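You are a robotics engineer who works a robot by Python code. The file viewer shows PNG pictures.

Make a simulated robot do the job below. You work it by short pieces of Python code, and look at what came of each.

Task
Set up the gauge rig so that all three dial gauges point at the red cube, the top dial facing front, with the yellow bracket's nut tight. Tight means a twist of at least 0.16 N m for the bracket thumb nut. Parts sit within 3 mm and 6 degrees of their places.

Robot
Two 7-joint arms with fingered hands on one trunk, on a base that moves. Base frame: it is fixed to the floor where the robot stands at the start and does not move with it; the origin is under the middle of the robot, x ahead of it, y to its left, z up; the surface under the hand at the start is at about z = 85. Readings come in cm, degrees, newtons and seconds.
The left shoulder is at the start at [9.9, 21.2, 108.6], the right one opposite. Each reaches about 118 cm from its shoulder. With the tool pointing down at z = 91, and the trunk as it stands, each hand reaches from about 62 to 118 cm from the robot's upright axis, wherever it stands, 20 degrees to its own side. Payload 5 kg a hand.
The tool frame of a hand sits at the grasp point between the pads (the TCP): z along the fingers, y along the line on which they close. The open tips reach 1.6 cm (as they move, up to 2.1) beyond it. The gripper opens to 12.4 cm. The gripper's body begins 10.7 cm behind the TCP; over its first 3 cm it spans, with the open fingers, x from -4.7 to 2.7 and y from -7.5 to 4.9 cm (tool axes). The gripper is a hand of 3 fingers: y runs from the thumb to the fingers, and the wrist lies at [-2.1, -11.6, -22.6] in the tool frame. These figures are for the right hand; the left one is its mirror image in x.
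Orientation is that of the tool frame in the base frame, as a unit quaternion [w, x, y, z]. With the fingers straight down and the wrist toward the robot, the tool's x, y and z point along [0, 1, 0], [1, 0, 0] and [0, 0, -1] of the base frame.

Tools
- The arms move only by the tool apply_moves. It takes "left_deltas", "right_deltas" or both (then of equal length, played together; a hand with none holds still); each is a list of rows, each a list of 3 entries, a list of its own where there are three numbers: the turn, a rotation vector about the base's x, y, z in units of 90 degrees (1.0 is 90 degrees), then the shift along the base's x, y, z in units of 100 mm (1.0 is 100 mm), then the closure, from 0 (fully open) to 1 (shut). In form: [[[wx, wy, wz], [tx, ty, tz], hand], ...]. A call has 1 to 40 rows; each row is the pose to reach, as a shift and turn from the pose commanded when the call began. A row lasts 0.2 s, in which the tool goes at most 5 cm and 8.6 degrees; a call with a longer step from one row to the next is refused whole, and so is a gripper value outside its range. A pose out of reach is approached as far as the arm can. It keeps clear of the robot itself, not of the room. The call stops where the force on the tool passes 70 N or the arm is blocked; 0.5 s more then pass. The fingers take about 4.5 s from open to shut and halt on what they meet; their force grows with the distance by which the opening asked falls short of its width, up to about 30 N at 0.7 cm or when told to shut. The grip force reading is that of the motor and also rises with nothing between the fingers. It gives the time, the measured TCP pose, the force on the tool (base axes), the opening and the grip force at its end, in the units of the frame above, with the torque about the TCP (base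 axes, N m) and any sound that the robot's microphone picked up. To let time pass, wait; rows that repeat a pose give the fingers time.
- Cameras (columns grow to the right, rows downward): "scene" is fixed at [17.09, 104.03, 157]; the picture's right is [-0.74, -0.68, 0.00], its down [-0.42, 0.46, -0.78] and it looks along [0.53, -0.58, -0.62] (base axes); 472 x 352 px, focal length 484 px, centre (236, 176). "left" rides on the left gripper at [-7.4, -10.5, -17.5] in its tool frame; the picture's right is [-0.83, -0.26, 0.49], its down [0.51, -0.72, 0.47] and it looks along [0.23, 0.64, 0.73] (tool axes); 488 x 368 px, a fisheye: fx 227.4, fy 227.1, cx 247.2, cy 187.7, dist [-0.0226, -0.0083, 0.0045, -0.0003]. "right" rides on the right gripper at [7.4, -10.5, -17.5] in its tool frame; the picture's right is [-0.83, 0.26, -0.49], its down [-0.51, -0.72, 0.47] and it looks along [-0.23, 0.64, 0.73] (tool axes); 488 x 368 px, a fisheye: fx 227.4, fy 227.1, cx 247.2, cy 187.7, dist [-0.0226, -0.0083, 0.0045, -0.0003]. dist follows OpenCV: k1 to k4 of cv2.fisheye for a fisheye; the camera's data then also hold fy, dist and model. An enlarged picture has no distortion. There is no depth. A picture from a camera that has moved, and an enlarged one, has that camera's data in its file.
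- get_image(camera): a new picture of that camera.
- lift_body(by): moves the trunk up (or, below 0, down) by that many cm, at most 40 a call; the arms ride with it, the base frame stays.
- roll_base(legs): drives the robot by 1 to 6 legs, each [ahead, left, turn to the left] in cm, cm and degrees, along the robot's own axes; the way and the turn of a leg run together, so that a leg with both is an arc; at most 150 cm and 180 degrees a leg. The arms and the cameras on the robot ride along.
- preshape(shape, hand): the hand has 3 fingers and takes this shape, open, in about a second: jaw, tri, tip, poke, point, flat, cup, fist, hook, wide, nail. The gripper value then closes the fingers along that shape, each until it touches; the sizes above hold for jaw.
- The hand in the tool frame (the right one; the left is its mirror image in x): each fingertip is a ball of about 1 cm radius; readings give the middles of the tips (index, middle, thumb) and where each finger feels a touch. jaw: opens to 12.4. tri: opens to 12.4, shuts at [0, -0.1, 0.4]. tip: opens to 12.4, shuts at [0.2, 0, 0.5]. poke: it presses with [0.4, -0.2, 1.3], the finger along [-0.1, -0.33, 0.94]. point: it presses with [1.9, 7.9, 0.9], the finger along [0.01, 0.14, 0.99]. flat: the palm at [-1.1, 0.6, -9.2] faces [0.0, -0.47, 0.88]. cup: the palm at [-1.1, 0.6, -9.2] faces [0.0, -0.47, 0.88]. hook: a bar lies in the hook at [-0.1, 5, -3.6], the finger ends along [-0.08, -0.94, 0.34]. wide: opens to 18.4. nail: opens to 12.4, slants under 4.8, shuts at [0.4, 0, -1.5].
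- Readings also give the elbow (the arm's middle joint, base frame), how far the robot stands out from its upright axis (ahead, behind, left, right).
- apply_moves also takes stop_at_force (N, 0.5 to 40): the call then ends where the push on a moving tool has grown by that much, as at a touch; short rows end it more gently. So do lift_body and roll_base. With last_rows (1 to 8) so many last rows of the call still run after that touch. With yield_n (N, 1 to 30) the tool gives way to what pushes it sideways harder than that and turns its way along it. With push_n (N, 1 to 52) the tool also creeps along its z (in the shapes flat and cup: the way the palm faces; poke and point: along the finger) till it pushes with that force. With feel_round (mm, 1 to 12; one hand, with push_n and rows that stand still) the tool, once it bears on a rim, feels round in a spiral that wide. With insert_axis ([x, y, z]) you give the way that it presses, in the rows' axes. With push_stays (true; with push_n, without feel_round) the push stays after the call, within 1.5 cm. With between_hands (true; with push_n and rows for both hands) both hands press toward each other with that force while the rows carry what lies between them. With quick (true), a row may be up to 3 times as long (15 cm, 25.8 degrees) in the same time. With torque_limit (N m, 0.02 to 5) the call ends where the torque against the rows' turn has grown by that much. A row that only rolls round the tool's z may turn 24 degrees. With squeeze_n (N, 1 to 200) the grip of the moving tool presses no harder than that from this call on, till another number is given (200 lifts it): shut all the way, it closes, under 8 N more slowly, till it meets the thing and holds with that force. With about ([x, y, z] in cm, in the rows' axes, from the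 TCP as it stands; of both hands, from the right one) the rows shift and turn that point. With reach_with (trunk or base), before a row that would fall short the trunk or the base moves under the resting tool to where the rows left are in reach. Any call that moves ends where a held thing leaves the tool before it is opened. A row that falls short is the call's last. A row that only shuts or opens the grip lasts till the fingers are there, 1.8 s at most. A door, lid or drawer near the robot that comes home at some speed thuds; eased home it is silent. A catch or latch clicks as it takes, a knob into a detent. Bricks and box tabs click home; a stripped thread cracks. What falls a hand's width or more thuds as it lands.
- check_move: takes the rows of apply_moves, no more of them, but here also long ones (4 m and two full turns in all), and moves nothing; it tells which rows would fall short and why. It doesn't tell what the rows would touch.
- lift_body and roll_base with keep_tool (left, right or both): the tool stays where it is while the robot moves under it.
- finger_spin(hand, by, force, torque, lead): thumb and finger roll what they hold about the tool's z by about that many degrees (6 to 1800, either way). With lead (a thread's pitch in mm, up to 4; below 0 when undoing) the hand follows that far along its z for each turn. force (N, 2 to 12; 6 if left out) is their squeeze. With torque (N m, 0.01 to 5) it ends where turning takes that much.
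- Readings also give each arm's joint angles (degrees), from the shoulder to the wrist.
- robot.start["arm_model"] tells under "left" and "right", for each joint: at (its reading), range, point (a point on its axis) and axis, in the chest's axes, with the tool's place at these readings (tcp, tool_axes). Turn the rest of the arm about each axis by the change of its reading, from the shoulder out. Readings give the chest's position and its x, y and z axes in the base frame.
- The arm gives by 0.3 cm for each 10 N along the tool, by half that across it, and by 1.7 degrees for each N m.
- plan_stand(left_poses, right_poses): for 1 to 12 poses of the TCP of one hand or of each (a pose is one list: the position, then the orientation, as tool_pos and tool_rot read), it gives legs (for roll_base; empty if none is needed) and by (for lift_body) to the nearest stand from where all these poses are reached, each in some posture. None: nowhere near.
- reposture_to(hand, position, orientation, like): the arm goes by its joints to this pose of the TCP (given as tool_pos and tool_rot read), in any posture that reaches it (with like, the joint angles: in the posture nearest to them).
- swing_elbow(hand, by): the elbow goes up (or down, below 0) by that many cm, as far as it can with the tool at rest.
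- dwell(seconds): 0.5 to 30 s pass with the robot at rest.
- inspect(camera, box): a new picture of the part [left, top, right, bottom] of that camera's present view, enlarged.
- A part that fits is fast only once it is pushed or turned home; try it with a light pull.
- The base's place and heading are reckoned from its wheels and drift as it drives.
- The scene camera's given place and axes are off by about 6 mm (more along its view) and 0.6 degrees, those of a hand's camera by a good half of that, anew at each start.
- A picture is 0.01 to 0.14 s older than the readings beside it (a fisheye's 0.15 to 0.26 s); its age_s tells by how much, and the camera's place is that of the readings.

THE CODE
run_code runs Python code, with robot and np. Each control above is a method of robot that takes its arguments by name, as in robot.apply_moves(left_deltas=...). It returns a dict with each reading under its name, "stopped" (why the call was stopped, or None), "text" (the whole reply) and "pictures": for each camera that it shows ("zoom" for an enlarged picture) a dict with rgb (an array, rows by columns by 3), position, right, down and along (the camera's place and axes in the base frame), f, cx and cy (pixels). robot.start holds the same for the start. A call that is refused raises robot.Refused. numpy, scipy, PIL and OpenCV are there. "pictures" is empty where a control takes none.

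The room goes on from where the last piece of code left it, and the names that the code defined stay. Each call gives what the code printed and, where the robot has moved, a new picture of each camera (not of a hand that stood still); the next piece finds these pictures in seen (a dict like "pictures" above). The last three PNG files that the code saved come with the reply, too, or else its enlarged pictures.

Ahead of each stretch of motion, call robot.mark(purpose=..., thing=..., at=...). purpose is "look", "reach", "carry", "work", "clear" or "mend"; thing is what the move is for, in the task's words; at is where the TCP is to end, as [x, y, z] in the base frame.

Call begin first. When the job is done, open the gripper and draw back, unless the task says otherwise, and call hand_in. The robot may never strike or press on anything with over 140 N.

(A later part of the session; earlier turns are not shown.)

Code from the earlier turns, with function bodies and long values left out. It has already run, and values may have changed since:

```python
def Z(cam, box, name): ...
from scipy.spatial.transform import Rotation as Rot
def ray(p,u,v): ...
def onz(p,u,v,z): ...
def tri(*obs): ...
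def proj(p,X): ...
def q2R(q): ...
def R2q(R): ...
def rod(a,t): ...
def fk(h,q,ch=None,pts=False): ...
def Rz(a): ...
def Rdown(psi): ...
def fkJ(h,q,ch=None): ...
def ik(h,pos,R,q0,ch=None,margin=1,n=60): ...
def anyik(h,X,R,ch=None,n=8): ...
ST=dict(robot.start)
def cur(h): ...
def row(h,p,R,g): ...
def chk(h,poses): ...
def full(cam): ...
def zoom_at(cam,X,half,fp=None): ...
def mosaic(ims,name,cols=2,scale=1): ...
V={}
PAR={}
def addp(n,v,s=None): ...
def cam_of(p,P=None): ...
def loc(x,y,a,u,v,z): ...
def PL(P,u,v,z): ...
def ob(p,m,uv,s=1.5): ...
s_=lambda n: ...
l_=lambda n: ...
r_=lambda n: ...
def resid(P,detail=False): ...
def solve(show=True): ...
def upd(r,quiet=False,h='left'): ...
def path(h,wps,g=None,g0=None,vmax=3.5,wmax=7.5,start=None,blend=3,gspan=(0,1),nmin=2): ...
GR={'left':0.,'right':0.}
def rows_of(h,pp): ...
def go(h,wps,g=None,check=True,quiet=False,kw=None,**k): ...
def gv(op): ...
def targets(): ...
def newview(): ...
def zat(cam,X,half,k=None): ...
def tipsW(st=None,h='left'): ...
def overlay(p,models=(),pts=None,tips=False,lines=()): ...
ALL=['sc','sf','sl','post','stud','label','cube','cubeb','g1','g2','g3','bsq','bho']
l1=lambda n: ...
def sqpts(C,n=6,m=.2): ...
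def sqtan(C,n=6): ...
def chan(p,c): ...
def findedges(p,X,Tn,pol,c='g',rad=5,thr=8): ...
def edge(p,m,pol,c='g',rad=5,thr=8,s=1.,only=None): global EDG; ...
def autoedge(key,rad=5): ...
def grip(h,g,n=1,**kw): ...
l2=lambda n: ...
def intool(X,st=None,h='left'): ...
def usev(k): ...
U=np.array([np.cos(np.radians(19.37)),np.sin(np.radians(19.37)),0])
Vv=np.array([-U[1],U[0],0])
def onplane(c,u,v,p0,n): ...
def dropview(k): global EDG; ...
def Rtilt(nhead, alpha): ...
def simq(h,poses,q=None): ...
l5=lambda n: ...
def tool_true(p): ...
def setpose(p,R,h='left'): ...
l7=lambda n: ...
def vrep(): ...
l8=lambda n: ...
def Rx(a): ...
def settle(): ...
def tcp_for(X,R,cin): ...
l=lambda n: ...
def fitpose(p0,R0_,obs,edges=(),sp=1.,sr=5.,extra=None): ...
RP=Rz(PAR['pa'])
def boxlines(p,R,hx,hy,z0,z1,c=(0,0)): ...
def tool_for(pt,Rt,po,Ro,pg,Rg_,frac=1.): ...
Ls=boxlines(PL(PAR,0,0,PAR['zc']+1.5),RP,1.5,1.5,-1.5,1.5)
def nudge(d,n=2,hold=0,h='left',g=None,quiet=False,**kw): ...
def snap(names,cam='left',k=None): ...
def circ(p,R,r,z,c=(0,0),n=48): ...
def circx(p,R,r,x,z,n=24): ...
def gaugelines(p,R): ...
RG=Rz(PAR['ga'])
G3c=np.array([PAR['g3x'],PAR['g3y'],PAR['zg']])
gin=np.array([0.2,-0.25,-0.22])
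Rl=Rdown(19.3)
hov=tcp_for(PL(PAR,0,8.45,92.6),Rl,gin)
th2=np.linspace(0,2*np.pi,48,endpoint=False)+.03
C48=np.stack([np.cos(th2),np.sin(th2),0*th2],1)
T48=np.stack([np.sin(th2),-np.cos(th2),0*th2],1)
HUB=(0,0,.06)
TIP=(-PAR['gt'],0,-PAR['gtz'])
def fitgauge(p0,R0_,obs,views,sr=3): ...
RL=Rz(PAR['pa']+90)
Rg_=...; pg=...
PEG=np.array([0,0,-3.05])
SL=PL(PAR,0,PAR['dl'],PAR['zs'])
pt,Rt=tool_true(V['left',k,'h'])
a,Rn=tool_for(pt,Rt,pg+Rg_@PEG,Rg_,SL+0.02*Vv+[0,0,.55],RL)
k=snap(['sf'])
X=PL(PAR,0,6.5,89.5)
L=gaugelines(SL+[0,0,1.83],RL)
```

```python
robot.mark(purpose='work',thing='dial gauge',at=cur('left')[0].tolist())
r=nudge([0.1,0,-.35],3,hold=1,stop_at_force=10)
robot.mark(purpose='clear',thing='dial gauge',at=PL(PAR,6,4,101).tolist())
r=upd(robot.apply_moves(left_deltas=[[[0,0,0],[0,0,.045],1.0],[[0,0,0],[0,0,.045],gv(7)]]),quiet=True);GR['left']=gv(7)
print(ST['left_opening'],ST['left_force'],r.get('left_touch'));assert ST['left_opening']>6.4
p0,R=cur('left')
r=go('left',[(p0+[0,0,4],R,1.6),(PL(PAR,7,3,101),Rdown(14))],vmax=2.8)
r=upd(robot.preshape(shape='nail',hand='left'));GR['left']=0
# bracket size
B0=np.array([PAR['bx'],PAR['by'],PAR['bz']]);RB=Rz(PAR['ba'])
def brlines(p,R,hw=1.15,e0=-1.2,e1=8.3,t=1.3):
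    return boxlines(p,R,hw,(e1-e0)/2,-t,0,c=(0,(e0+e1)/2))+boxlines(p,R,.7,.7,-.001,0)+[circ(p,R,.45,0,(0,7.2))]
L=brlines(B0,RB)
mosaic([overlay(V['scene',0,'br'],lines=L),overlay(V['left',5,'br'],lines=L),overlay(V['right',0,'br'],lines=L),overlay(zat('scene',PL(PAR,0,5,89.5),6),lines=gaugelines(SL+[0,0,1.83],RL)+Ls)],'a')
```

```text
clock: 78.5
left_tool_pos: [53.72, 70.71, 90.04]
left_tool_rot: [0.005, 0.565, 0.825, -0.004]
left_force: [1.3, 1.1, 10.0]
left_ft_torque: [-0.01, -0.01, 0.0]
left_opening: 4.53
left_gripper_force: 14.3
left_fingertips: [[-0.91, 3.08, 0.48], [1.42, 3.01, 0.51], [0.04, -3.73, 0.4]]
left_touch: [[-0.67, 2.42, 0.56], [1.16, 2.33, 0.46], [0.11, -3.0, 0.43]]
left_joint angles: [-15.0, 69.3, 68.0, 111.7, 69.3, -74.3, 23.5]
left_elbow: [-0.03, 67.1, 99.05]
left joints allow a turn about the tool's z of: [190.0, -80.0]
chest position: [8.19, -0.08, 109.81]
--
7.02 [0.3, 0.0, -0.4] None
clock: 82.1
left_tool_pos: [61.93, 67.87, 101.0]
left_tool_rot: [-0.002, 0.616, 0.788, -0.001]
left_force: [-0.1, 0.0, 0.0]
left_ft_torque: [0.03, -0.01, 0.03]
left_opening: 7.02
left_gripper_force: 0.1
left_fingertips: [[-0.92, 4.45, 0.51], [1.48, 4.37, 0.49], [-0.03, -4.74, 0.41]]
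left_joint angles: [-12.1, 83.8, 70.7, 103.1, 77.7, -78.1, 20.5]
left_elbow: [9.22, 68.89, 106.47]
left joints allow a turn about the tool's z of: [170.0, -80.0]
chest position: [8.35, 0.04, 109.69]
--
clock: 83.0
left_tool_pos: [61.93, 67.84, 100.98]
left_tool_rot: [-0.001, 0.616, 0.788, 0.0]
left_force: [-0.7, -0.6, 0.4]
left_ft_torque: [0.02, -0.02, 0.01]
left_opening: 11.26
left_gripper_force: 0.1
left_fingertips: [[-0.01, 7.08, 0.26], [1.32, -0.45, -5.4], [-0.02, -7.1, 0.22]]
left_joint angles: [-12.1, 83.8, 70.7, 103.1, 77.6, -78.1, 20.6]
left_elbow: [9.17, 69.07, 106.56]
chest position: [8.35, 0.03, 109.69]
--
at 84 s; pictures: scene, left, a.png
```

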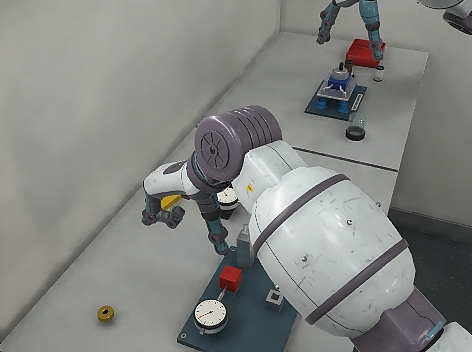

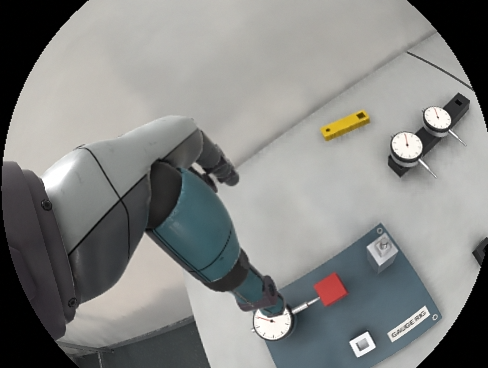

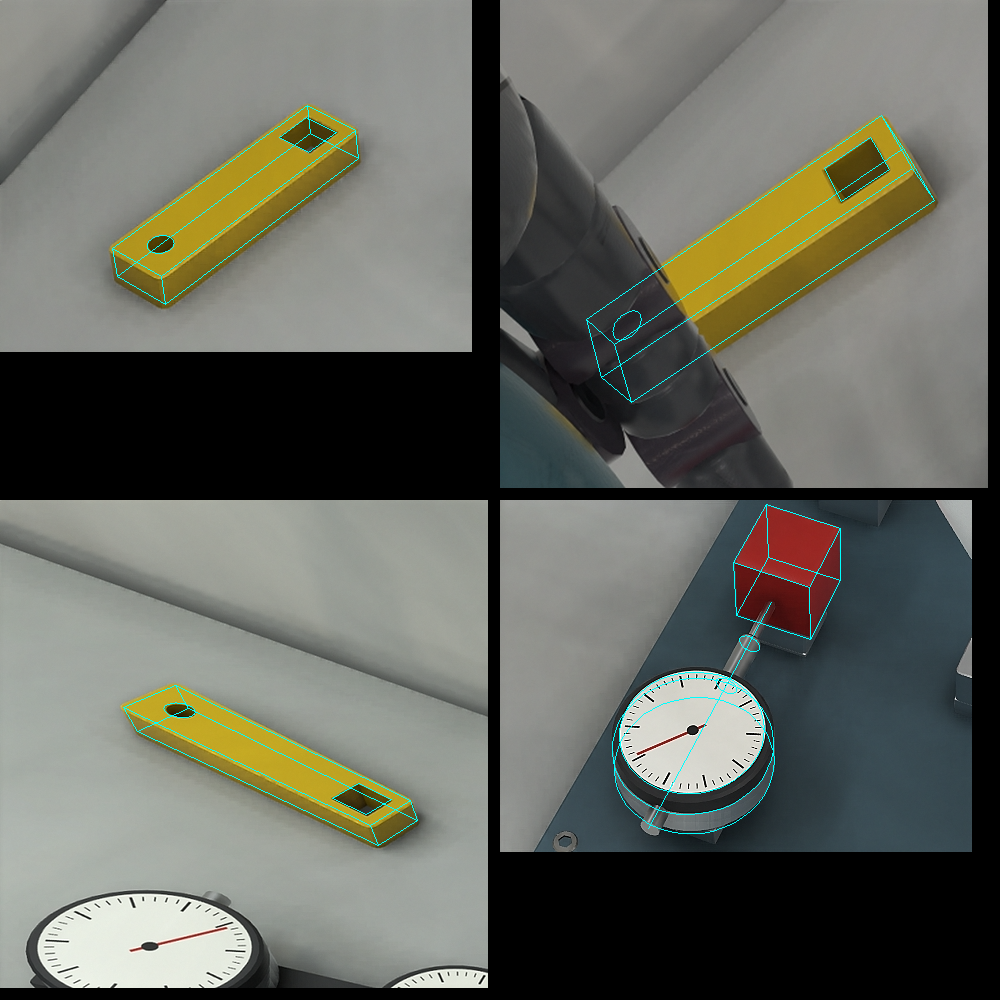

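```python
k=snap(['post','br','g1','g2','label']);kpost=k
def brlines(p,R,hw=1.22,e0=-1.25,e1=8.42,t=1.4):
    return boxlines(p,R,hw,(e1-e0)/2,-t,0,c=(0,(e0+e1)/2))+boxlines(p,R,.7,.7,-.001,0)+[circ(p,R,.45,0,(0,7.2))]
Rb=Rdown(PAR['ba']);BG=B0+RB@[0,3.75,0];BG[2]=85.
robot.mark(purpose='reach',thing='yellow bracket',at=BG.tolist())
r=go('left',[(BG+[-5,2.5,12],Rb),(BG+[0,0,3.5],Rb,2)],g=0.70,vmax=2.2,gspan=(0,.85))
settle()
k=snap(['g1','g2','br']);print(k)
V['scene',k,'h']=zat('scene',BG+[0,0,4],7.5)
L=brlines(B0,RB)
mosaic([overlay(V['scene',k,'h'],lines=L,tips=True),overlay(V['left',k,'br'],lines=L,tips=True),overlay(V['left',kpost,'post'],ALL),zat('scene',BG+[0,0,5],4)],'a')
```

```text
clock: 94.7
left_tool_pos: [84.15, 53.89, 88.69]
left_tool_rot: [0.001, 0.679, 0.734, 0.003]
left_force: [-0.1, -0.5, 0.6]
left_ft_torque: [-0.02, -0.02, -0.01]
left_opening: 3.71
left_gripper_force: 0.0
left_fingertips: [[-0.41, 2.76, -1.44], [1.37, -0.41, -5.72], [-0.28, -2.9, -1.57]]
left_joint angles: [-30.3, 111.4, 61.6, 88.2, 81.8, -50.0, 28.3]
left_elbow: [29.44, 64.91, 115.45]
left joints allow a turn about the tool's z of: [120.0, -150.0]
chest position: [8.28, 0.03, 109.86]
--
18
at 95 s; pictures: scene, left, a.png
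```

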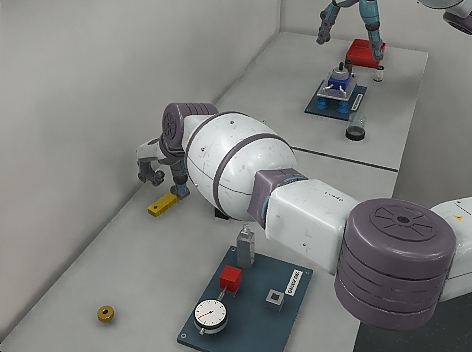

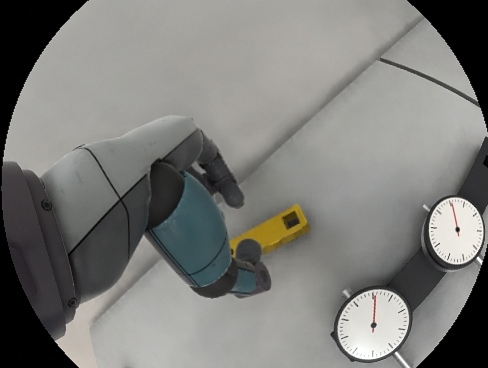

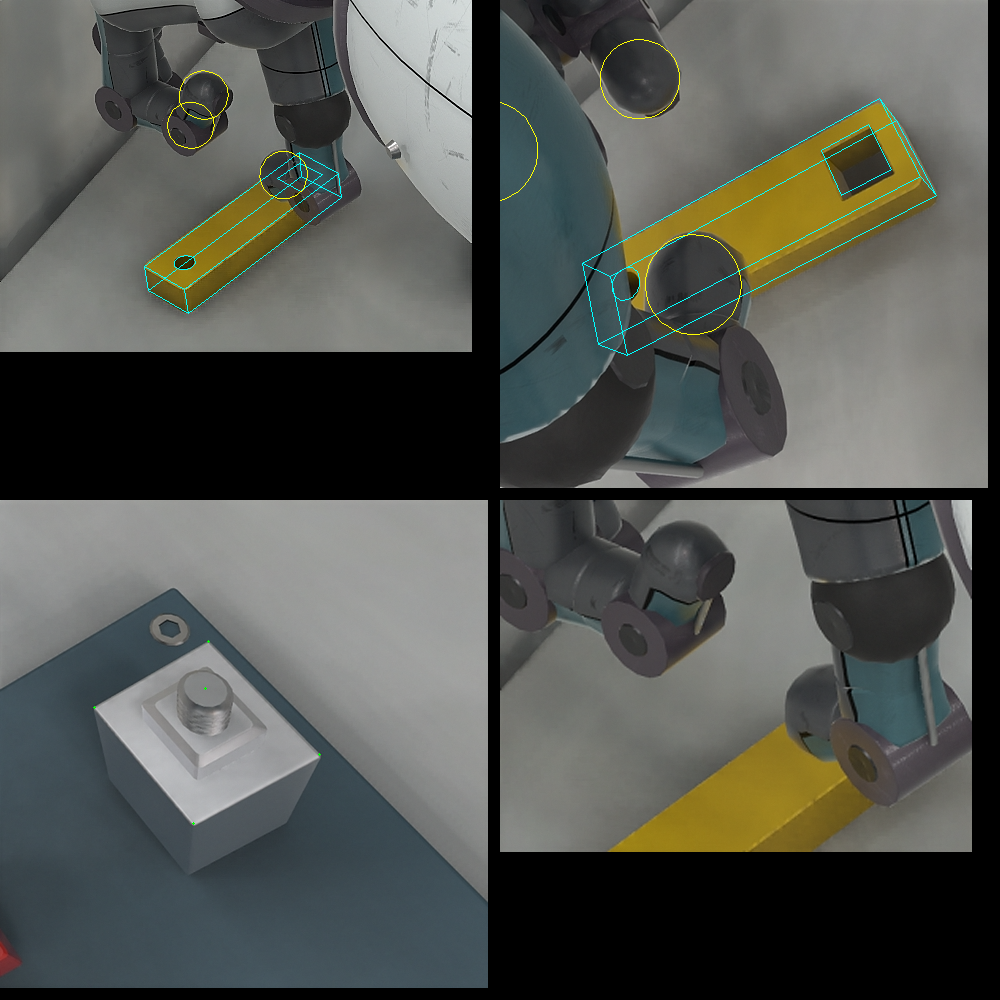

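```python
usev(k);ob(V['left',k,'br'],'bsq',[(369,127),(394,170),(342,200),(320,152)],2)
solve(False)
for n in('g1','g2'):print(autoedge(('left',k,n),6))
solve(False);pt,Rt=tool_true(V['left',k,'br']);print(pt);setpose(pt,Rt)
B0=np.array([PAR['bx'],PAR['by'],PAR['bz']]);RB=Rz(PAR['ba'])
BG=B0+RB@[0,3.75,0]-Rb@[-.35,-.07,0];BG[2]=84.3
r=go('left',[(BG+[0,0,2],Rb,.5),(BG+[0,0,.9],Rb,.4),(BG,Rb,.15)],kw=dict(stop_at_force=3))
p=zat('scene',BG+[0,0,1.5],4.5);q=zat('left',BG+[0,0,1.5],5)
mosaic([overlay(p,tips=True),overlay(q,tips=True)],'a')
```

```text
[24]
[24]
[84.182 53.867 88.645]
clock: 98.8
left_tool_pos: [84.18, 54.0, 84.6]
left_tool_rot: [0.001, 0.68, 0.733, -0.002]
left_force: [-1.4, 0.2, 2.1]
left_ft_torque: [-0.02, -0.03, 0.03]
left_opening: 3.67
left_gripper_force: 0.1
left_fingertips: [[-0.38, 2.77, -1.37], [1.37, -0.41, -5.72], [-0.28, -2.9, -1.57]]
left_touch: [[-0.98, 2.33, -0.39], -, -]
left_joint angles: [-32.7, 111.7, 59.7, 87.6, 81.1, -46.0, 29.3]
left_elbow: [29.89, 64.32, 114.16]
left joints allow a turn about the tool's z of: [120.0, -160.0]
chest position: [8.26, 0.0, 109.86]
stopped in row 15 (left hand): the force on the tool changed by as much as was asked; the commanded pose now lies on the row's line, as far along as the tool got
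--
at 99 s; pictures: scene, left, a.png
```

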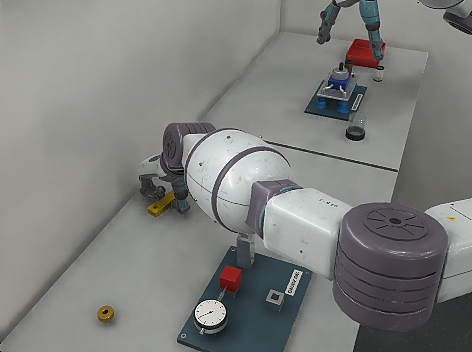

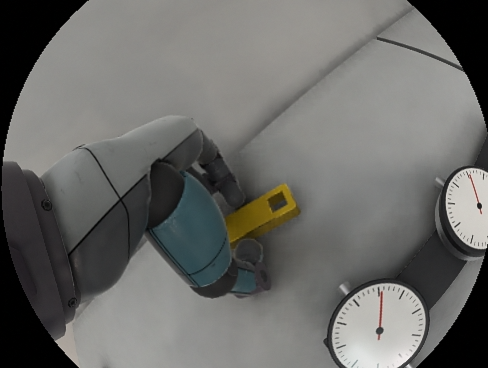

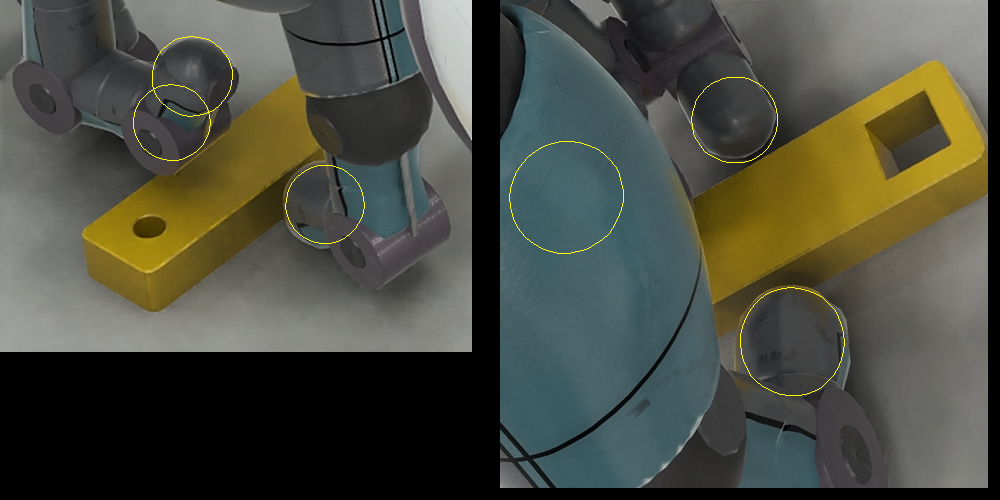

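```python
r=grip('left',1.0,n=2,squeeze_n=7,push_n=3)
p=zat('scene',BG+[0,0,1.5],4.5);q=zat('left',BG+[0,0,1.5],5)
mosaic([p,q],'a')
```

```text
clock: 101.0
left_tool_pos: [84.23, 54.01, 84.52]
left_tool_rot: [0.001, 0.68, 0.733, -0.002]
left_force: [0.3, 0.8, 4.0]
left_mean force: [0.36, 1.02, 3.39]
left_ft_torque: [-0.03, -0.06, 0.01]
left_opening: 2.12
left_gripper_force: 6.9
left_fingertips: [[-0.51, 1.94, -1.55], [1.28, -0.47, -6.98], [-0.33, -2.31, -1.7]]
left_touch: [[-0.48, 1.26, -1.08], -, [-0.32, -1.41, -1.64]]
left_joint angles: [-32.8, 111.8, 59.6, 87.6, 81.1, -45.9, 29.3]
left_elbow: [29.65, 64.64, 114.57]
left joints allow a turn about the tool's z of: [120.0, -160.0]
chest position: [8.25, 0.0, 109.86]
--
at 101 s; pictures: scene, left, a.png
```

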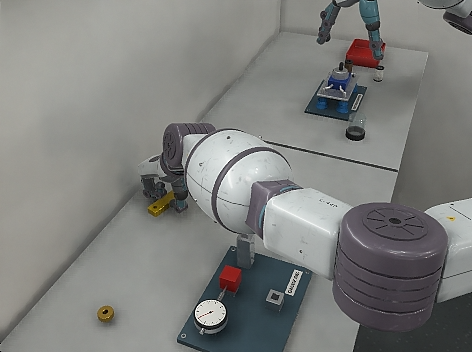

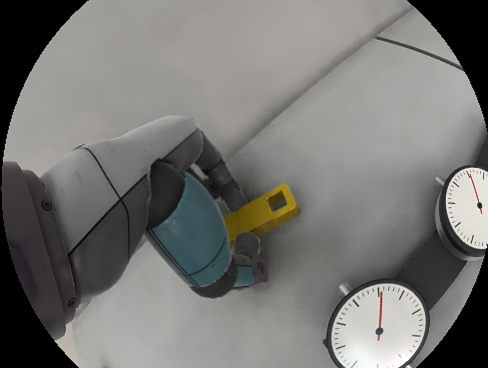

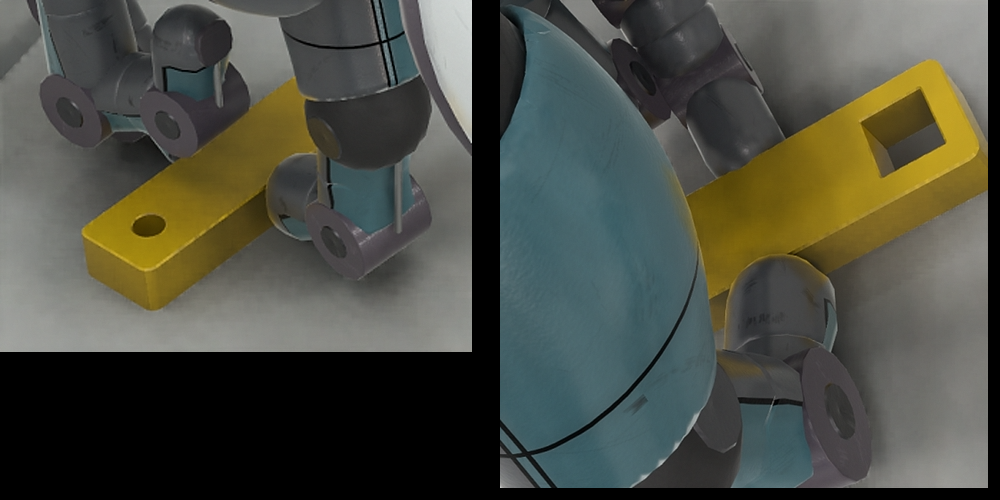

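```python
robot.mark(purpose='carry',thing='yellow bracket',at=PL(PAR,0,-3.1,93.2).tolist())
r=nudge([0,0,1.8],3,hold=3)
p=zat('scene',BG+[0,0,3],5.5);q=zat('left',BG+[0,0,3.3],5)
L=brlines(B0+[0,0,1.7],RB)
mosaic([overlay(p,lines=L),overlay(q,lines=L)],'a')
```

```text
clock: 102.2
left_tool_pos: [84.17, 54.23, 86.15]
left_tool_rot: [0.0, 0.68, 0.733, -0.002]
left_force: [0.1, 0.5, -0.9]
left_mean force: [-0.25, 0.17, -0.66]
left_ft_torque: [-0.01, 0.0, -0.01]
left_opening: 2.04
left_gripper_force: 7.5
left_fingertips: [[-0.51, 1.86, -1.37], [1.36, -0.28, -7.08], [-0.33, -2.31, -1.7]]
left_touch: [[-0.52, 1.17, -1.35], -, [-0.33, -1.38, -1.52]]
left_joint angles: [-31.3, 111.7, 59.8, 87.7, 82.0, -47.6, 28.5]
left_elbow: [29.63, 64.68, 114.91]
left joints allow a turn about the tool's z of: [120.0, -160.0]
chest position: [8.29, 0.03, 109.86]
--
at 102 s; pictures: scene, left, a.png
```

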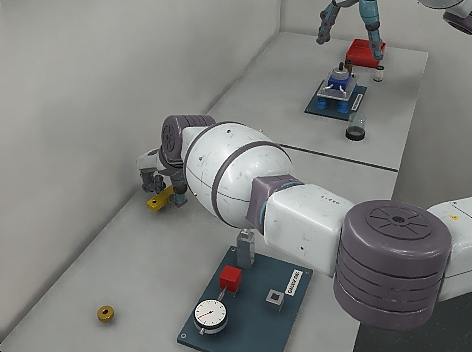

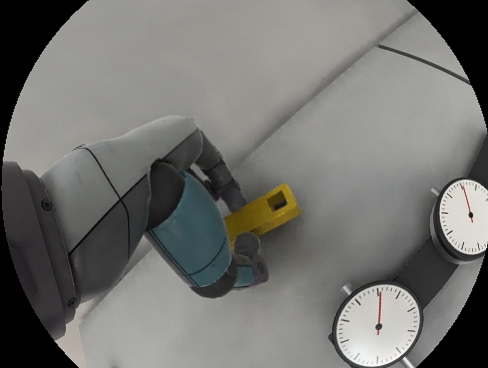

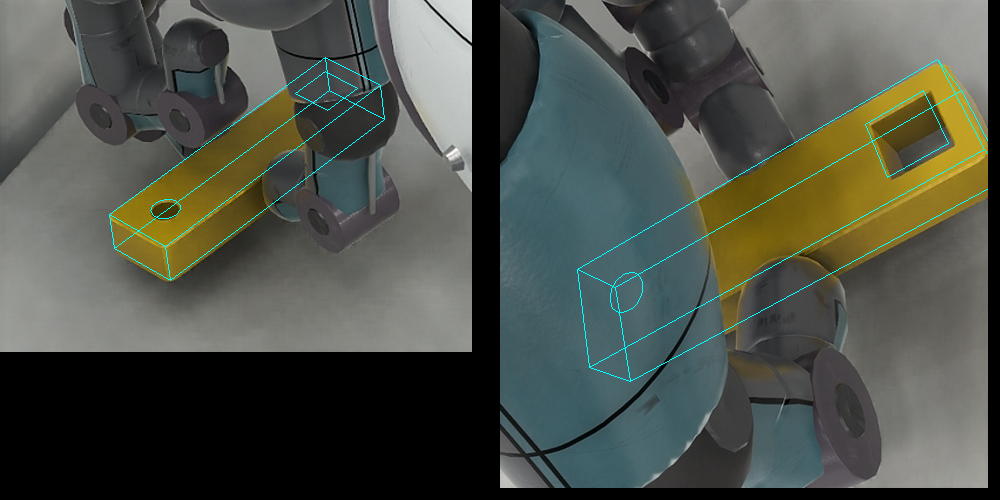

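```python
bin_=np.array([-4.15,-.1,-1.8]);Rl=Rdown(19.3)
hov=tcp_for(PL(PAR,0,-PAR['dp'],99.0),Rl,bin_);p0,R=cur('left')
r=go('left',[(p0+[-3,.5,5],Rdown(6)),(hov+7*U+[0,0,2],Rdown(16)),(hov+1.5*U+[0,0,1.6],Rl),(hov,Rl,.9)],vmax=2.2)
settle()
k=snap(['g1','g2','label','sf']);print(k)
X=PL(PAR,0,-6,97.5)
V['scene',k,'h']=zat('scene',PL(PAR,0,-3.5,97.5),5.2);V['left',k,'h']=zat('left',X,4,k)
mosaic([overlay(V['scene',k,'h'],['stud','post']),overlay(V['left',k,'h'],['stud','post'])],'a')
```

```text
clock: 106.3
left_tool_pos: [57.3, 59.89, 97.23]
left_tool_rot: [0.001, 0.58, 0.815, 0.0]
left_force: [-0.1, 0.2, -1.0]
left_ft_torque: [0.02, 0.03, 0.02]
left_opening: 2.03
left_gripper_force: 6.7
left_fingertips: [[-0.51, 1.86, -1.37], [1.36, -0.28, -7.08], [-0.33, -2.31, -1.7]]
left_touch: [[-0.55, 1.14, -1.42], -, [-0.28, -1.4, -1.54]]
left_joint angles: [-12.6, 78.3, 69.6, 119.6, 70.7, -81.7, 36.5]
left_elbow: [6.11, 68.62, 103.39]
left joints allow a turn about the tool's z of: [200.0, -60.0]
chest position: [8.28, 0.03, 109.86]
--
19
at 107 s; pictures: scene, left, a.png
```

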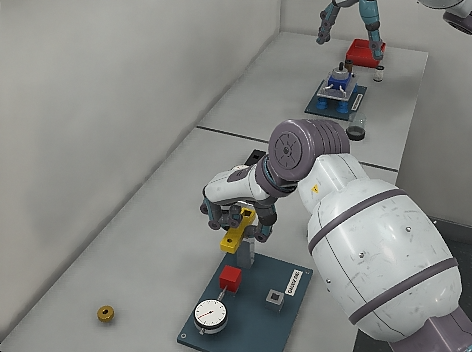

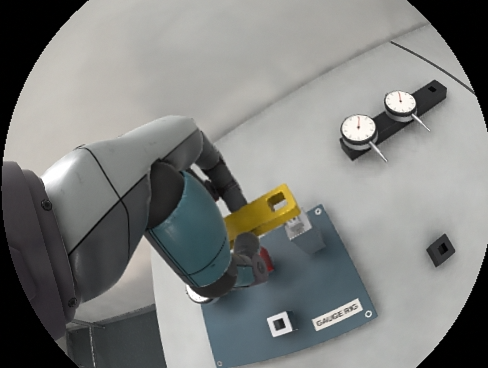

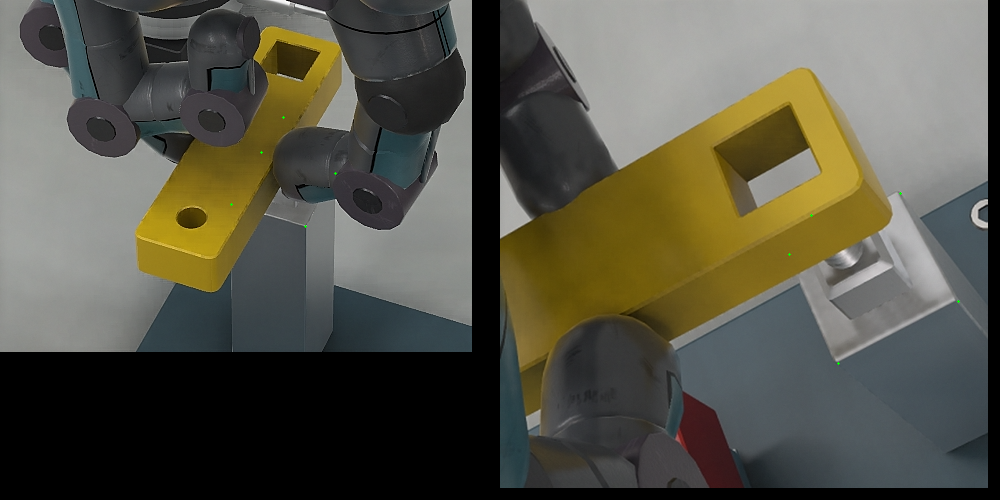

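```python
usev(k);ob(V['left',k,'h'],'post',[(398,190),(456,299),(335,361),None],2)
solve(False)
for n in('g1','g2','label','sf'):print(autoedge(('left',k,n),5))
solve(False);pt,Rt=tool_true(V['left',k,'h']);print(pt)
b=PAR['bh'];SQ=[(b,-b,0),(-b,-b,0),(-b,b,0),(b,b,0)];HO=(0,7.2,0)
obs=[(V['scene',k,'h'],[SQ[0],SQ[1],SQ[2],HO],[(277,39),(322,51),(302,82),(191,217)],1),
     (V['left',k,'h'],SQ,[(291,101),(323,173),(241,219),(211,147)],1.5)]
pb,Rb_=fitpose(PL(PAR,0,-7.2,99),RP,obs)
PT=PL(PAR,0,-PAR['dp'],PAR['zp'])
print('hole bottom rel post top',(pb+Rb_@[0,0,-1.4]-PT)@RP,'rot in plate axes',np.degrees(Rot.from_matrix(RP.T@Rb_).as_rotvec()),'in tool',(pb-pt)@Rt)
L=brlines(pb,Rb_)+boxlines(pb,Rb_,.69,.69,-1.4,-1.399)
p2=zat('scene',pb+Rb_@[0,7.2,-.7],2.4)
mosaic([overlay(V['scene',k,'h'],lines=L),overlay(V['left',k,'h'],lines=L),overlay(p2,lines=L),overlay(V['left',8,'post'],lines=boxlines(PT,RP,.65,.65,0,1.3))],'a')
```

```text
[24]
[24]
[24]
[24, 24]
[57.366 59.853 97.16 ]
dx [-0.119 -0.18   0.088 -0.041 -1.074 -1.44 ] sd [0.018 0.013 0.024 0.592 1.361 0.278] rms 0.66
hole bottom rel post top [-0.148 -0.139  4.078] rot in plate axes [-0.394 -1.    -1.44 ] in tool [-4.116 -0.259 -1.915]
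at 107 s; pictures: a.png
```

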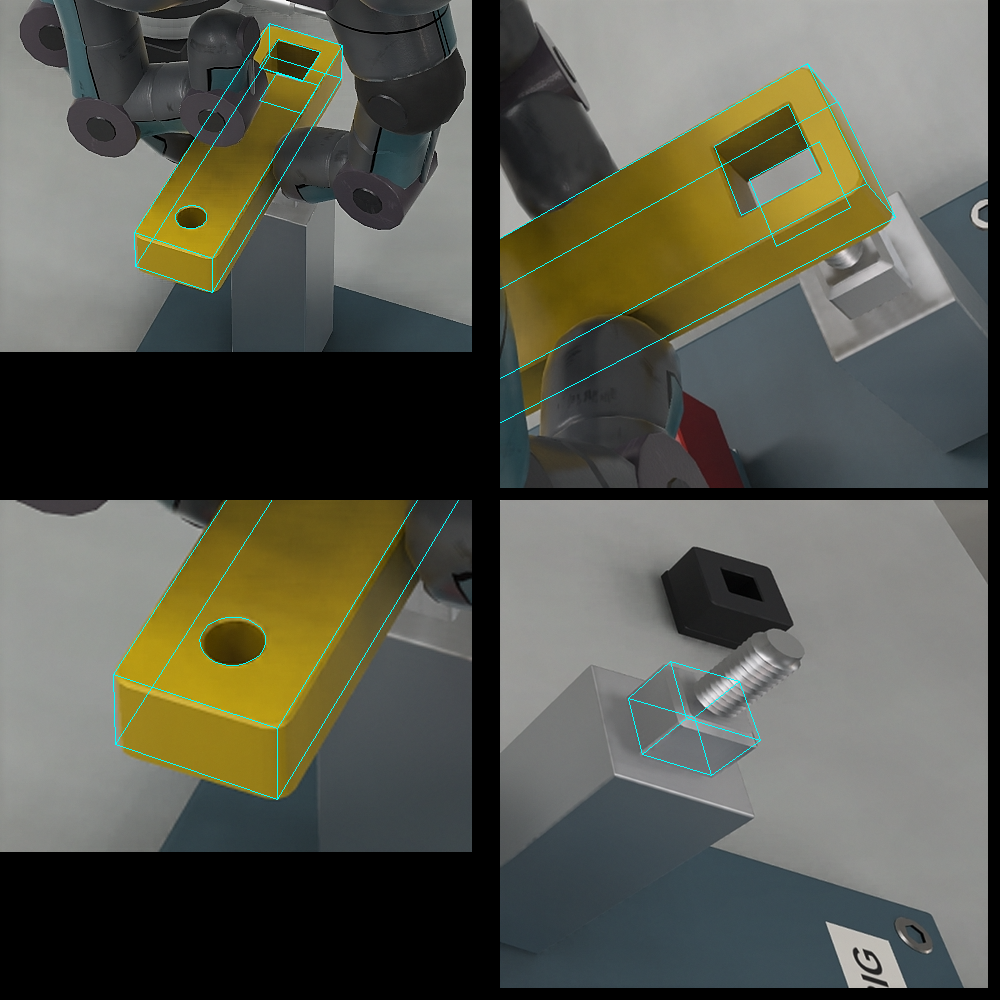

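```python
obs.append((V['left',k,'h'],[(.69,.69,-1.4)],[(247.5,181)],.8))
pb,Rb_=fitpose(PL(PAR,0,-7.2,99),RP,obs)
print('rot in plate axes',np.degrees(Rot.from_matrix(RP.T@Rb_).as_rotvec()))
BIN=((pb-pt)@Rt,Rt.T@Rb_)
setpose(pt,Rt)
a,Rn=tool_for(pt,Rt,pb+Rb_@[0,0,-1.4],Rb_,PT+[0,0,1.6],RP)
r=go('left',[(a+[0,0,1.7],Rn,.4),(a,Rn,.4)],kw=dict(stop_at_force=3))
settle()
k=snap(['g1','g2','label','sf']);print(k)
V['scene',k,'h']=zat('scene',PL(PAR,0,-3.5,95.5),5.2);V['left',k,'h']=zat('left',PL(PAR,0,-6.5,95.5),3.5,k)
L=brlines(PT+[0,0,3.0],RP)
mosaic([V['scene',k,'h'],V['left',k,'h'],overlay(V['scene',k,'h'],['stud','post'],lines=L),overlay(V['left',k,'h'],['stud','post'],lines=L)],'a')
```

```text
dx [-0.125 -0.168  0.09   0.215 -0.831 -1.282] sd [0.017 0.011 0.024 0.398 0.586 0.283] rms 0.73
rot in plate axes [-0.071 -0.855 -1.282]
clock: 108.8
left_tool_pos: [57.37, 60.07, 94.71]
left_tool_rot: [-0.006, 0.568, 0.823, -0.004]
left_force: [-0.3, 0.1, -1.5]
left_ft_torque: [0.0, 0.0, 0.0]
left_opening: 2.03
left_gripper_force: 6.9
left_fingertips: [[-0.51, 1.86, -1.37], [1.36, -0.28, -7.08], [-0.33, -2.31, -1.7]]
left_touch: [[-0.5, 1.13, -1.36], -, [-0.32, -1.41, -1.59]]
left_joint angles: [-13.5, 77.8, 67.5, 119.9, 68.7, -80.5, 38.3]
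left_elbow: [5.48, 68.04, 103.14]
left joints allow a turn about the tool's z of: [200.0, -70.0]
chest position: [8.29, 0.03, 109.86]
--
20
at 109 s; pictures: scene, left, a.png
```

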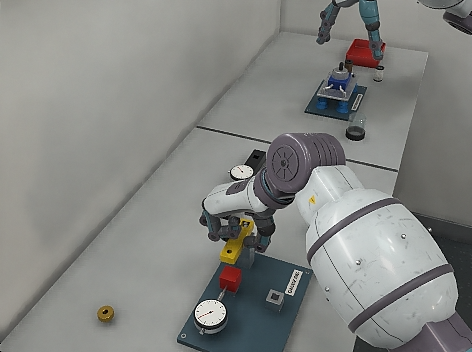

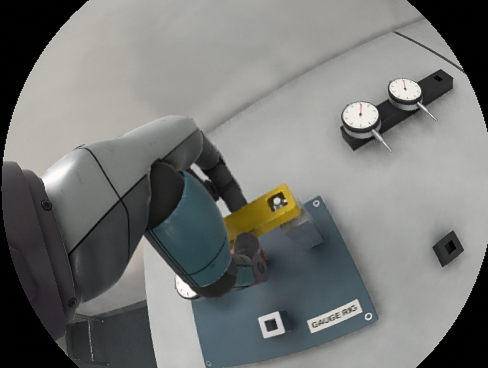

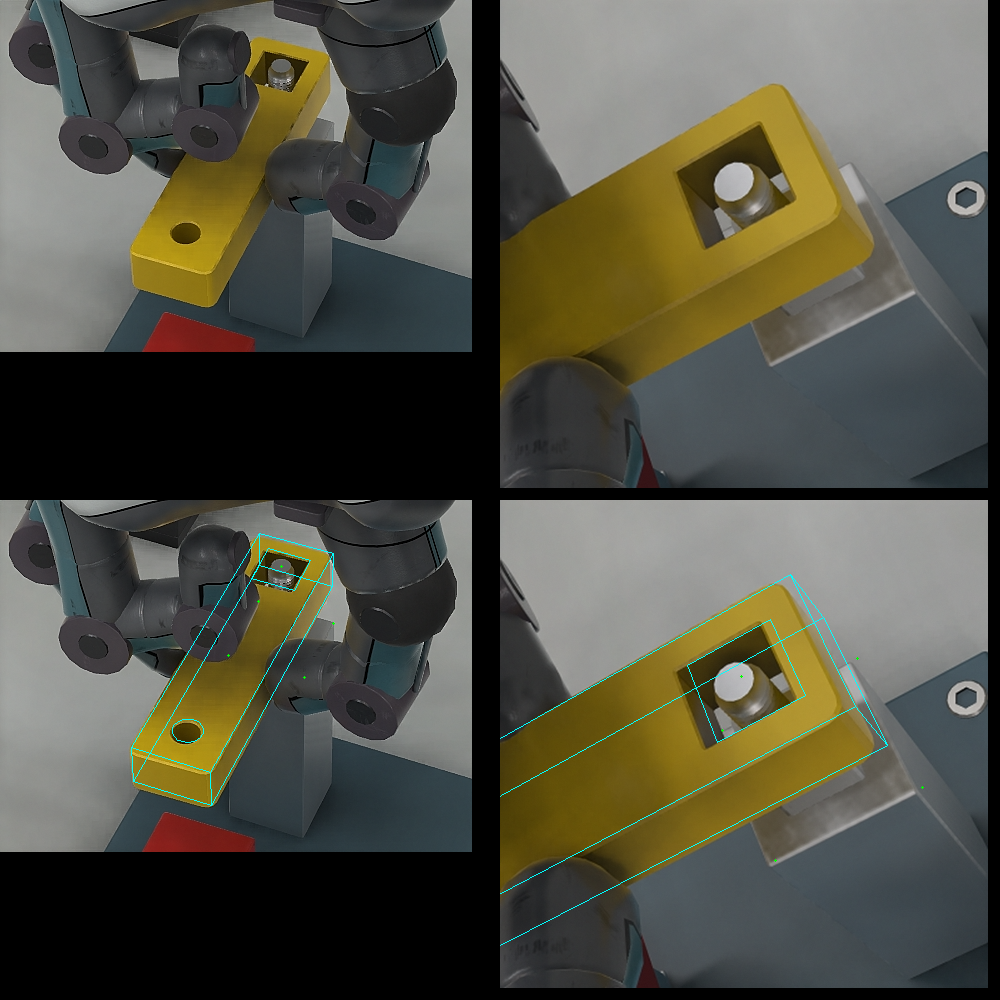

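```python
d0=-0.05*Vv
rows=[[[0,0,0],((d0+[0,0,-z])/10).tolist(),1.0] for z in np.linspace(.1,1.62,9)]
r=upd(robot.apply_moves(left_deltas=rows,stop_at_force=3))
settle();print(ST['left_mean force'])
k=newview()
V['scene',k,'h']=zat('scene',PL(PAR,0,-3.5,94.5),5.2);V['left',k,'h']=zat('left',PL(PAR,0,-6.5,94.5),3.5,k)
LB=brlines(PT+[0,0,1.4],RP)
mosaic([V['scene',k,'h'],V['left',k,'h'],overlay(V['scene',k,'h'],['stud','post'],lines=LB),overlay(V['left',k,'h'],['stud','post'],lines=LB)],'a')
```

```text
clock: 111.4
left_tool_pos: [57.57, 59.95, 93.0]
left_tool_rot: [-0.006, 0.568, 0.823, -0.004]
left_force: [-0.2, 0.2, -0.3]
left_ft_torque: [-0.01, -0.03, 0.01]
left_opening: 2.11
left_gripper_force: 7.1
left_fingertips: [[-0.57, 1.86, -1.56], [1.36, -0.28, -7.08], [-0.34, -2.25, -1.61]]
left_touch: [[-0.3, 1.1, -1.34], -, [-0.31, -1.42, -1.72]]
left_joint angles: [-14.0, 77.2, 65.9, 120.3, 67.5, -78.8, 38.8]
left_elbow: [4.99, 68.38, 102.68]
left joints allow a turn about the tool's z of: [200.0, -70.0]
chest position: [8.28, 0.03, 109.86]
--
[-0.64, 1.05, -0.2]
at 112 s; pictures: scene, left, a.png
```

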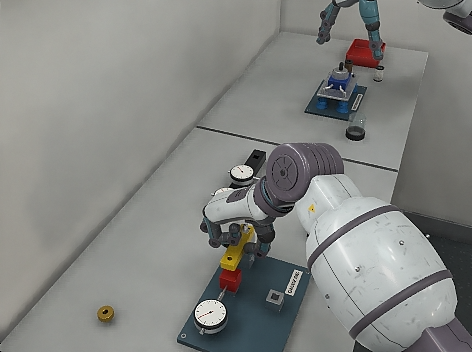

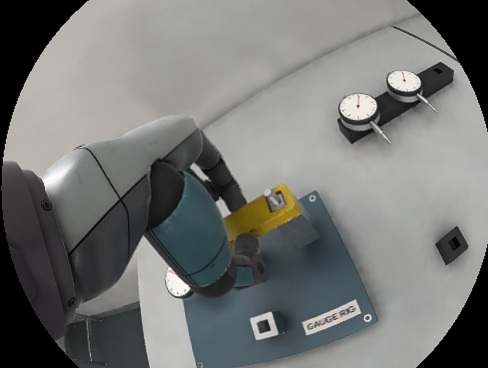

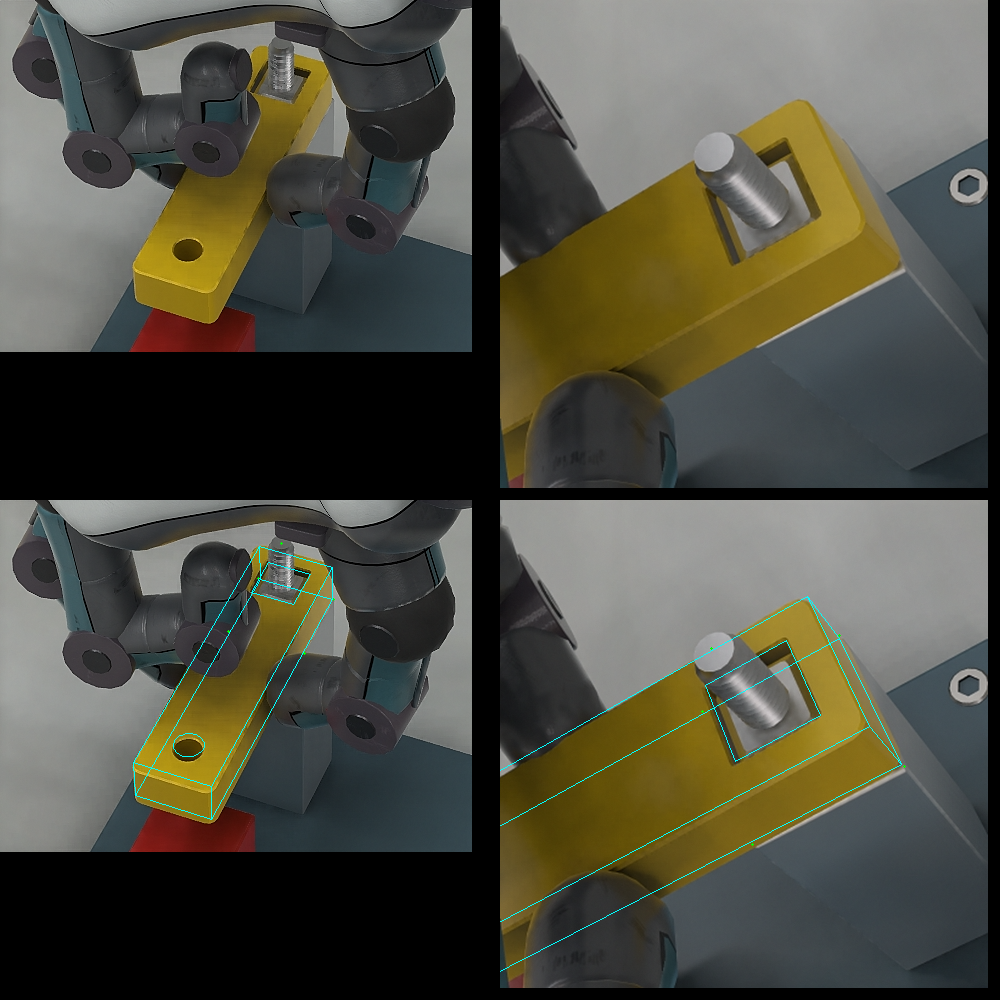

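```python
robot.mark(purpose='clear',thing='yellow bracket',at=(cur('left')[0]+[0,0,4]).tolist())
r=grip('left',0.67);assert ST['left_opening']>3.7
p0,R=cur('left');N0=np.array([PAR['nx'],PAR['ny'],PAR['nz']]);Rl=Rdown(19.3)
NG=N0-Rl@[-.4,-.12,0];NG[2]=84.68
robot.mark(purpose='reach',thing='thumb nut',at=NG.tolist())
r=go('left',[(p0+[0,0,3.6],R,1.3),(p0+[0,0,4.5]+5*U+5*Vv,Rl),(NG+[0,0,7.5]-1.5*U-2*Vv,Rl),(NG+[0,0,3.5],Rl,1.6)],vmax=2.8)
settle()
k=snap(['g1','g2','post']);print(k)
V['scene',k,'nut']=zat('scene',N0,3.5);V['left',k,'nut']=zat('left',N0,3.5,k)
def nutlines(p,R): return [circ(p,R,1.4,0),circ(p,R,1.4,-1.15),circ(p,R,.9,-1.75),circ(p,R,.48,0)]
L=nutlines(N0,np.eye(3))
mosaic([overlay(V['scene',0,'nut'],lines=L),overlay(V['left',k,'nut'],lines=L,tips=True),overlay(V['left',5,'nut'],lines=L),overlay(zat('scene',PL(PAR,0,-3.5,94.5),5.2),lines=LB),overlay(V['left',k,'post'],ALL),overlay(V['scene',k,'nut'],tips=True)],'a',cols=3)
```

```text
clock: 113.4
left_tool_pos: [57.59, 59.92, 93.02]
left_tool_rot: [-0.006, 0.568, 0.823, -0.004]
left_force: [0.7, 1.0, 0.0]
left_mean force: [-0.38, 0.52, -0.08]
left_ft_torque: [0.01, 0.0, -0.03]
left_opening: 4.12
left_gripper_force: 0.2
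left_fingertips: [[-0.37, 3.04, -1.49], [1.35, -0.42, -5.88], [-0.33, -3.1, -1.61]]
left_joint angles: [-14.0, 77.2, 65.9, 120.4, 67.5, -78.9, 38.9]
left_elbow: [5.06, 68.37, 102.86]
left joints allow a turn about the tool's z of: [200.0, -70.0]
chest position: [8.28, 0.02, 109.86]
--
clock: 116.9
left_tool_pos: [69.08, 81.47, 88.27]
left_tool_rot: [-0.001, 0.581, 0.814, -0.003]
left_force: [-0.6, -1.4, 0.3]
left_ft_torque: [0.01, -0.02, -0.01]
left_opening: 4.09
left_gripper_force: 0.1
left_fingertips: [[-0.37, 3.04, -1.49], [1.32, -0.56, -5.73], [-0.33, -3.1, -1.61]]
left_joint angles: [-15.7, 91.7, 53.3, 79.1, 83.9, -55.4, 11.5]
left_elbow: [14.56, 68.97, 109.68]
left joints allow a turn about the tool's z of: [90.0, -160.0]
chest position: [8.28, 0.02, 109.86]
--
22
Traceback (most recent call last):
  File "code57", line 13, in <module>
    mosaic([overlay(V['scene',0,'nut'],lines=L),overlay(V['left',k,'nut'],lines=L,tips=True),overlay(V['left',5,'nut'],lines=L),overlay(zat('scene',PL(PAR,0,-3.5,94.5),5.2),lines=LB),overlay(V['left',k,'post'],ALL),overlay(V['scene',k,'nut'],tips=True)],'a',cols=3)
                                                                                                                                                                                               ~^^^^^^^^^^^^^^^^^
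KeyError: ('left', 22, 'post')
at 117 s; pictures: scene, left, 431_zoom.png, 433_zoom.png, 435_zoom.png
```

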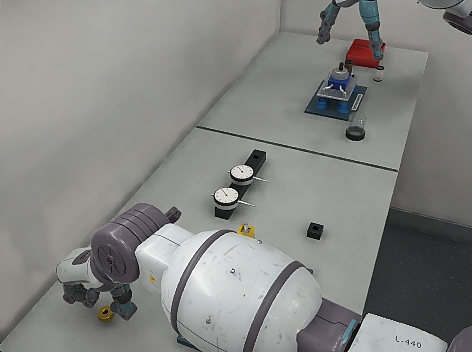

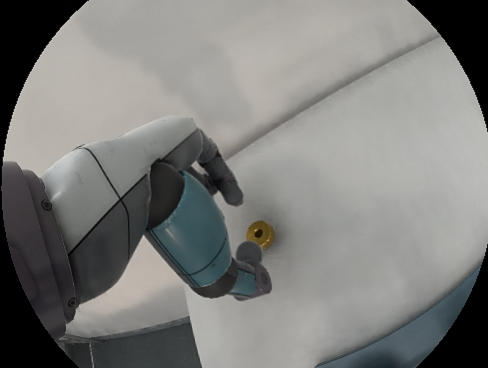

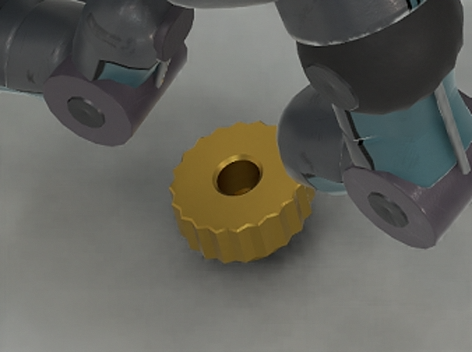

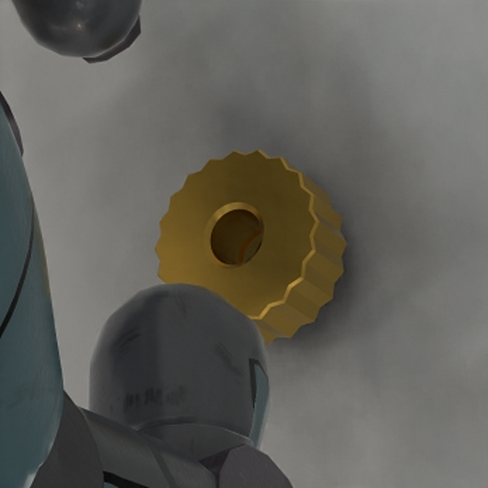

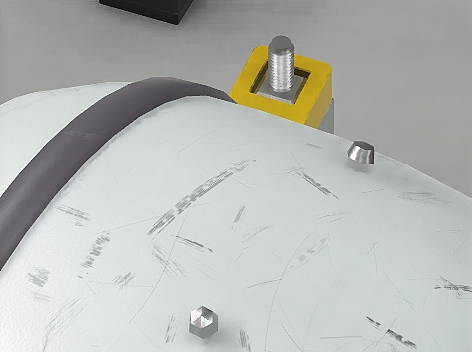

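```python
X,e=tri((cam_of(V['scene',k,'nut']),238,175),(cam_of(V['left',k,'nut']),235,235));print(X,e,N0)
print('nut in tool',intool(X),intool(N0))
mosaic([overlay(V['scene',k,'nut'],lines=L,tips=True),overlay(V['left',k,'nut'],lines=L,tips=True),overlay(V['left',5,'nut'],lines=L)],'a',cols=3)
pt,Rt=tool_true(V['left',k,'nut']);print(pt,cur('left')[0],(onz(cam_of(V['left',k,'nut']),235,235,N0[2])-pt)@Rt)
```

```text
[69.086 81.056 86.883] [0.0, 0.0] [69.152 81.025 86.74 ]
nut in tool [-0.408 -0.107  1.397] [-0.459 -0.054  1.54 ]
[69.05  81.611 88.314] [69.06 81.48 88.28] [-0.49  -0.068  1.573]
at 117 s; pictures: a.png
```

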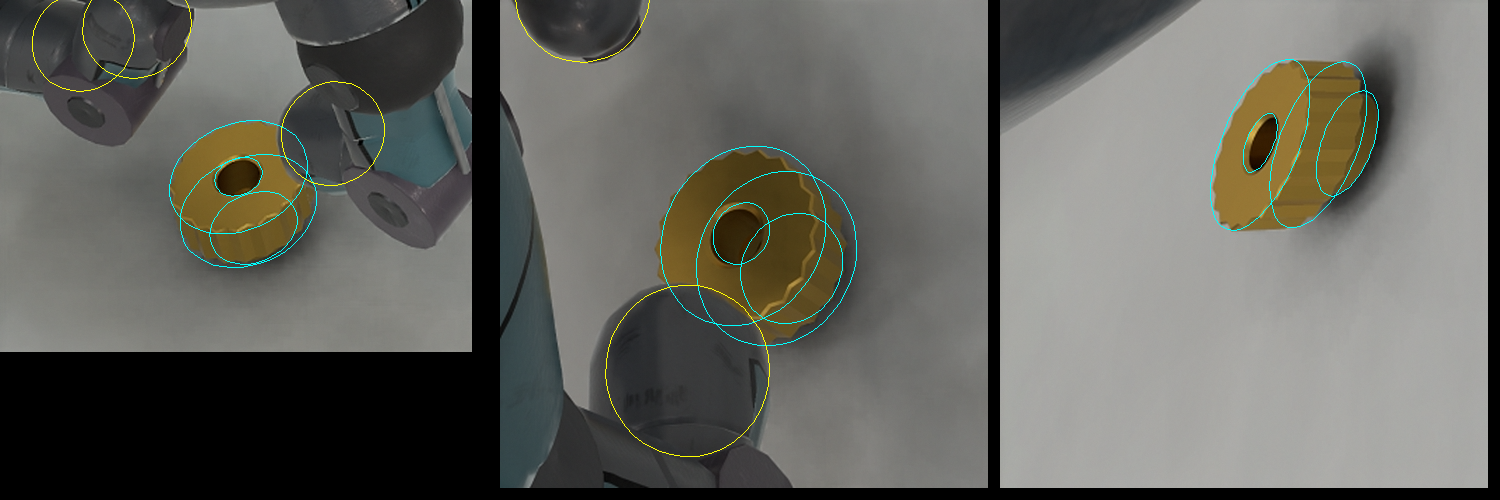

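```python
zs_=[.5,1.0,1.5,2.0,2.5,2.9,3.2,3.45,3.64]
r=upd(robot.apply_moves(left_deltas=[[[0,0,0],[0,-.003,-z/10],GR['left']] for z in zs_],stop_at_force=3))
r=grip('left',1.0,n=2,squeeze_n=6)
k=newview();V['scene',k,'nut']=zat('scene',N0,3.5);V['left',k,'nut']=zat('left',N0,3.5,k)
mosaic([overlay(V['scene',k,'nut'],lines=L[:1]),overlay(V['left',k,'nut'],lines=L[:1])],'a')
```

```text
clock: 119.7
left_tool_pos: [68.92, 81.46, 84.7]
left_tool_rot: [-0.001, 0.581, 0.814, -0.002]
left_force: [-0.5, -1.0, 0.3]
left_ft_torque: [0.02, 0.0, 0.01]
left_opening: 4.09
left_gripper_force: 0.0
left_fingertips: [[-0.37, 3.04, -1.49], [1.32, -0.56, -5.73], [-0.33, -3.1, -1.61]]
left_joint angles: [-17.4, 91.5, 50.7, 79.5, 84.0, -51.2, 12.4]
left_elbow: [14.65, 68.86, 109.17]
left joints allow a turn about the tool's z of: [90.0, -160.0]
chest position: [8.28, 0.02, 109.86]
--
clock: 121.6
left_tool_pos: [68.91, 81.47, 84.71]
left_tool_rot: [-0.001, 0.581, 0.814, -0.002]
left_force: [-0.7, -0.3, 0.2]
left_mean force: [0.16, 0.08, 0.08]
left_ft_torque: [0.0, -0.03, 0.02]
left_opening: 2.05
left_gripper_force: 5.9
left_fingertips: [[-0.47, 1.89, -1.44], [1.39, -0.51, -6.56], [-0.24, -2.28, -1.69]]
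left_touch: [[-0.53, 1.26, -1.45], -, [-0.3, -1.53, -1.73]]
left_joint angles: [-17.4, 91.5, 50.7, 79.5, 84.0, -51.2, 12.4]
left_elbow: [14.65, 68.86, 109.17]
left joints allow a turn about the tool's z of: [90.0, -160.0]
chest position: [8.28, 0.02, 109.86]
--
at 122 s; pictures: scene, left, a.png
```

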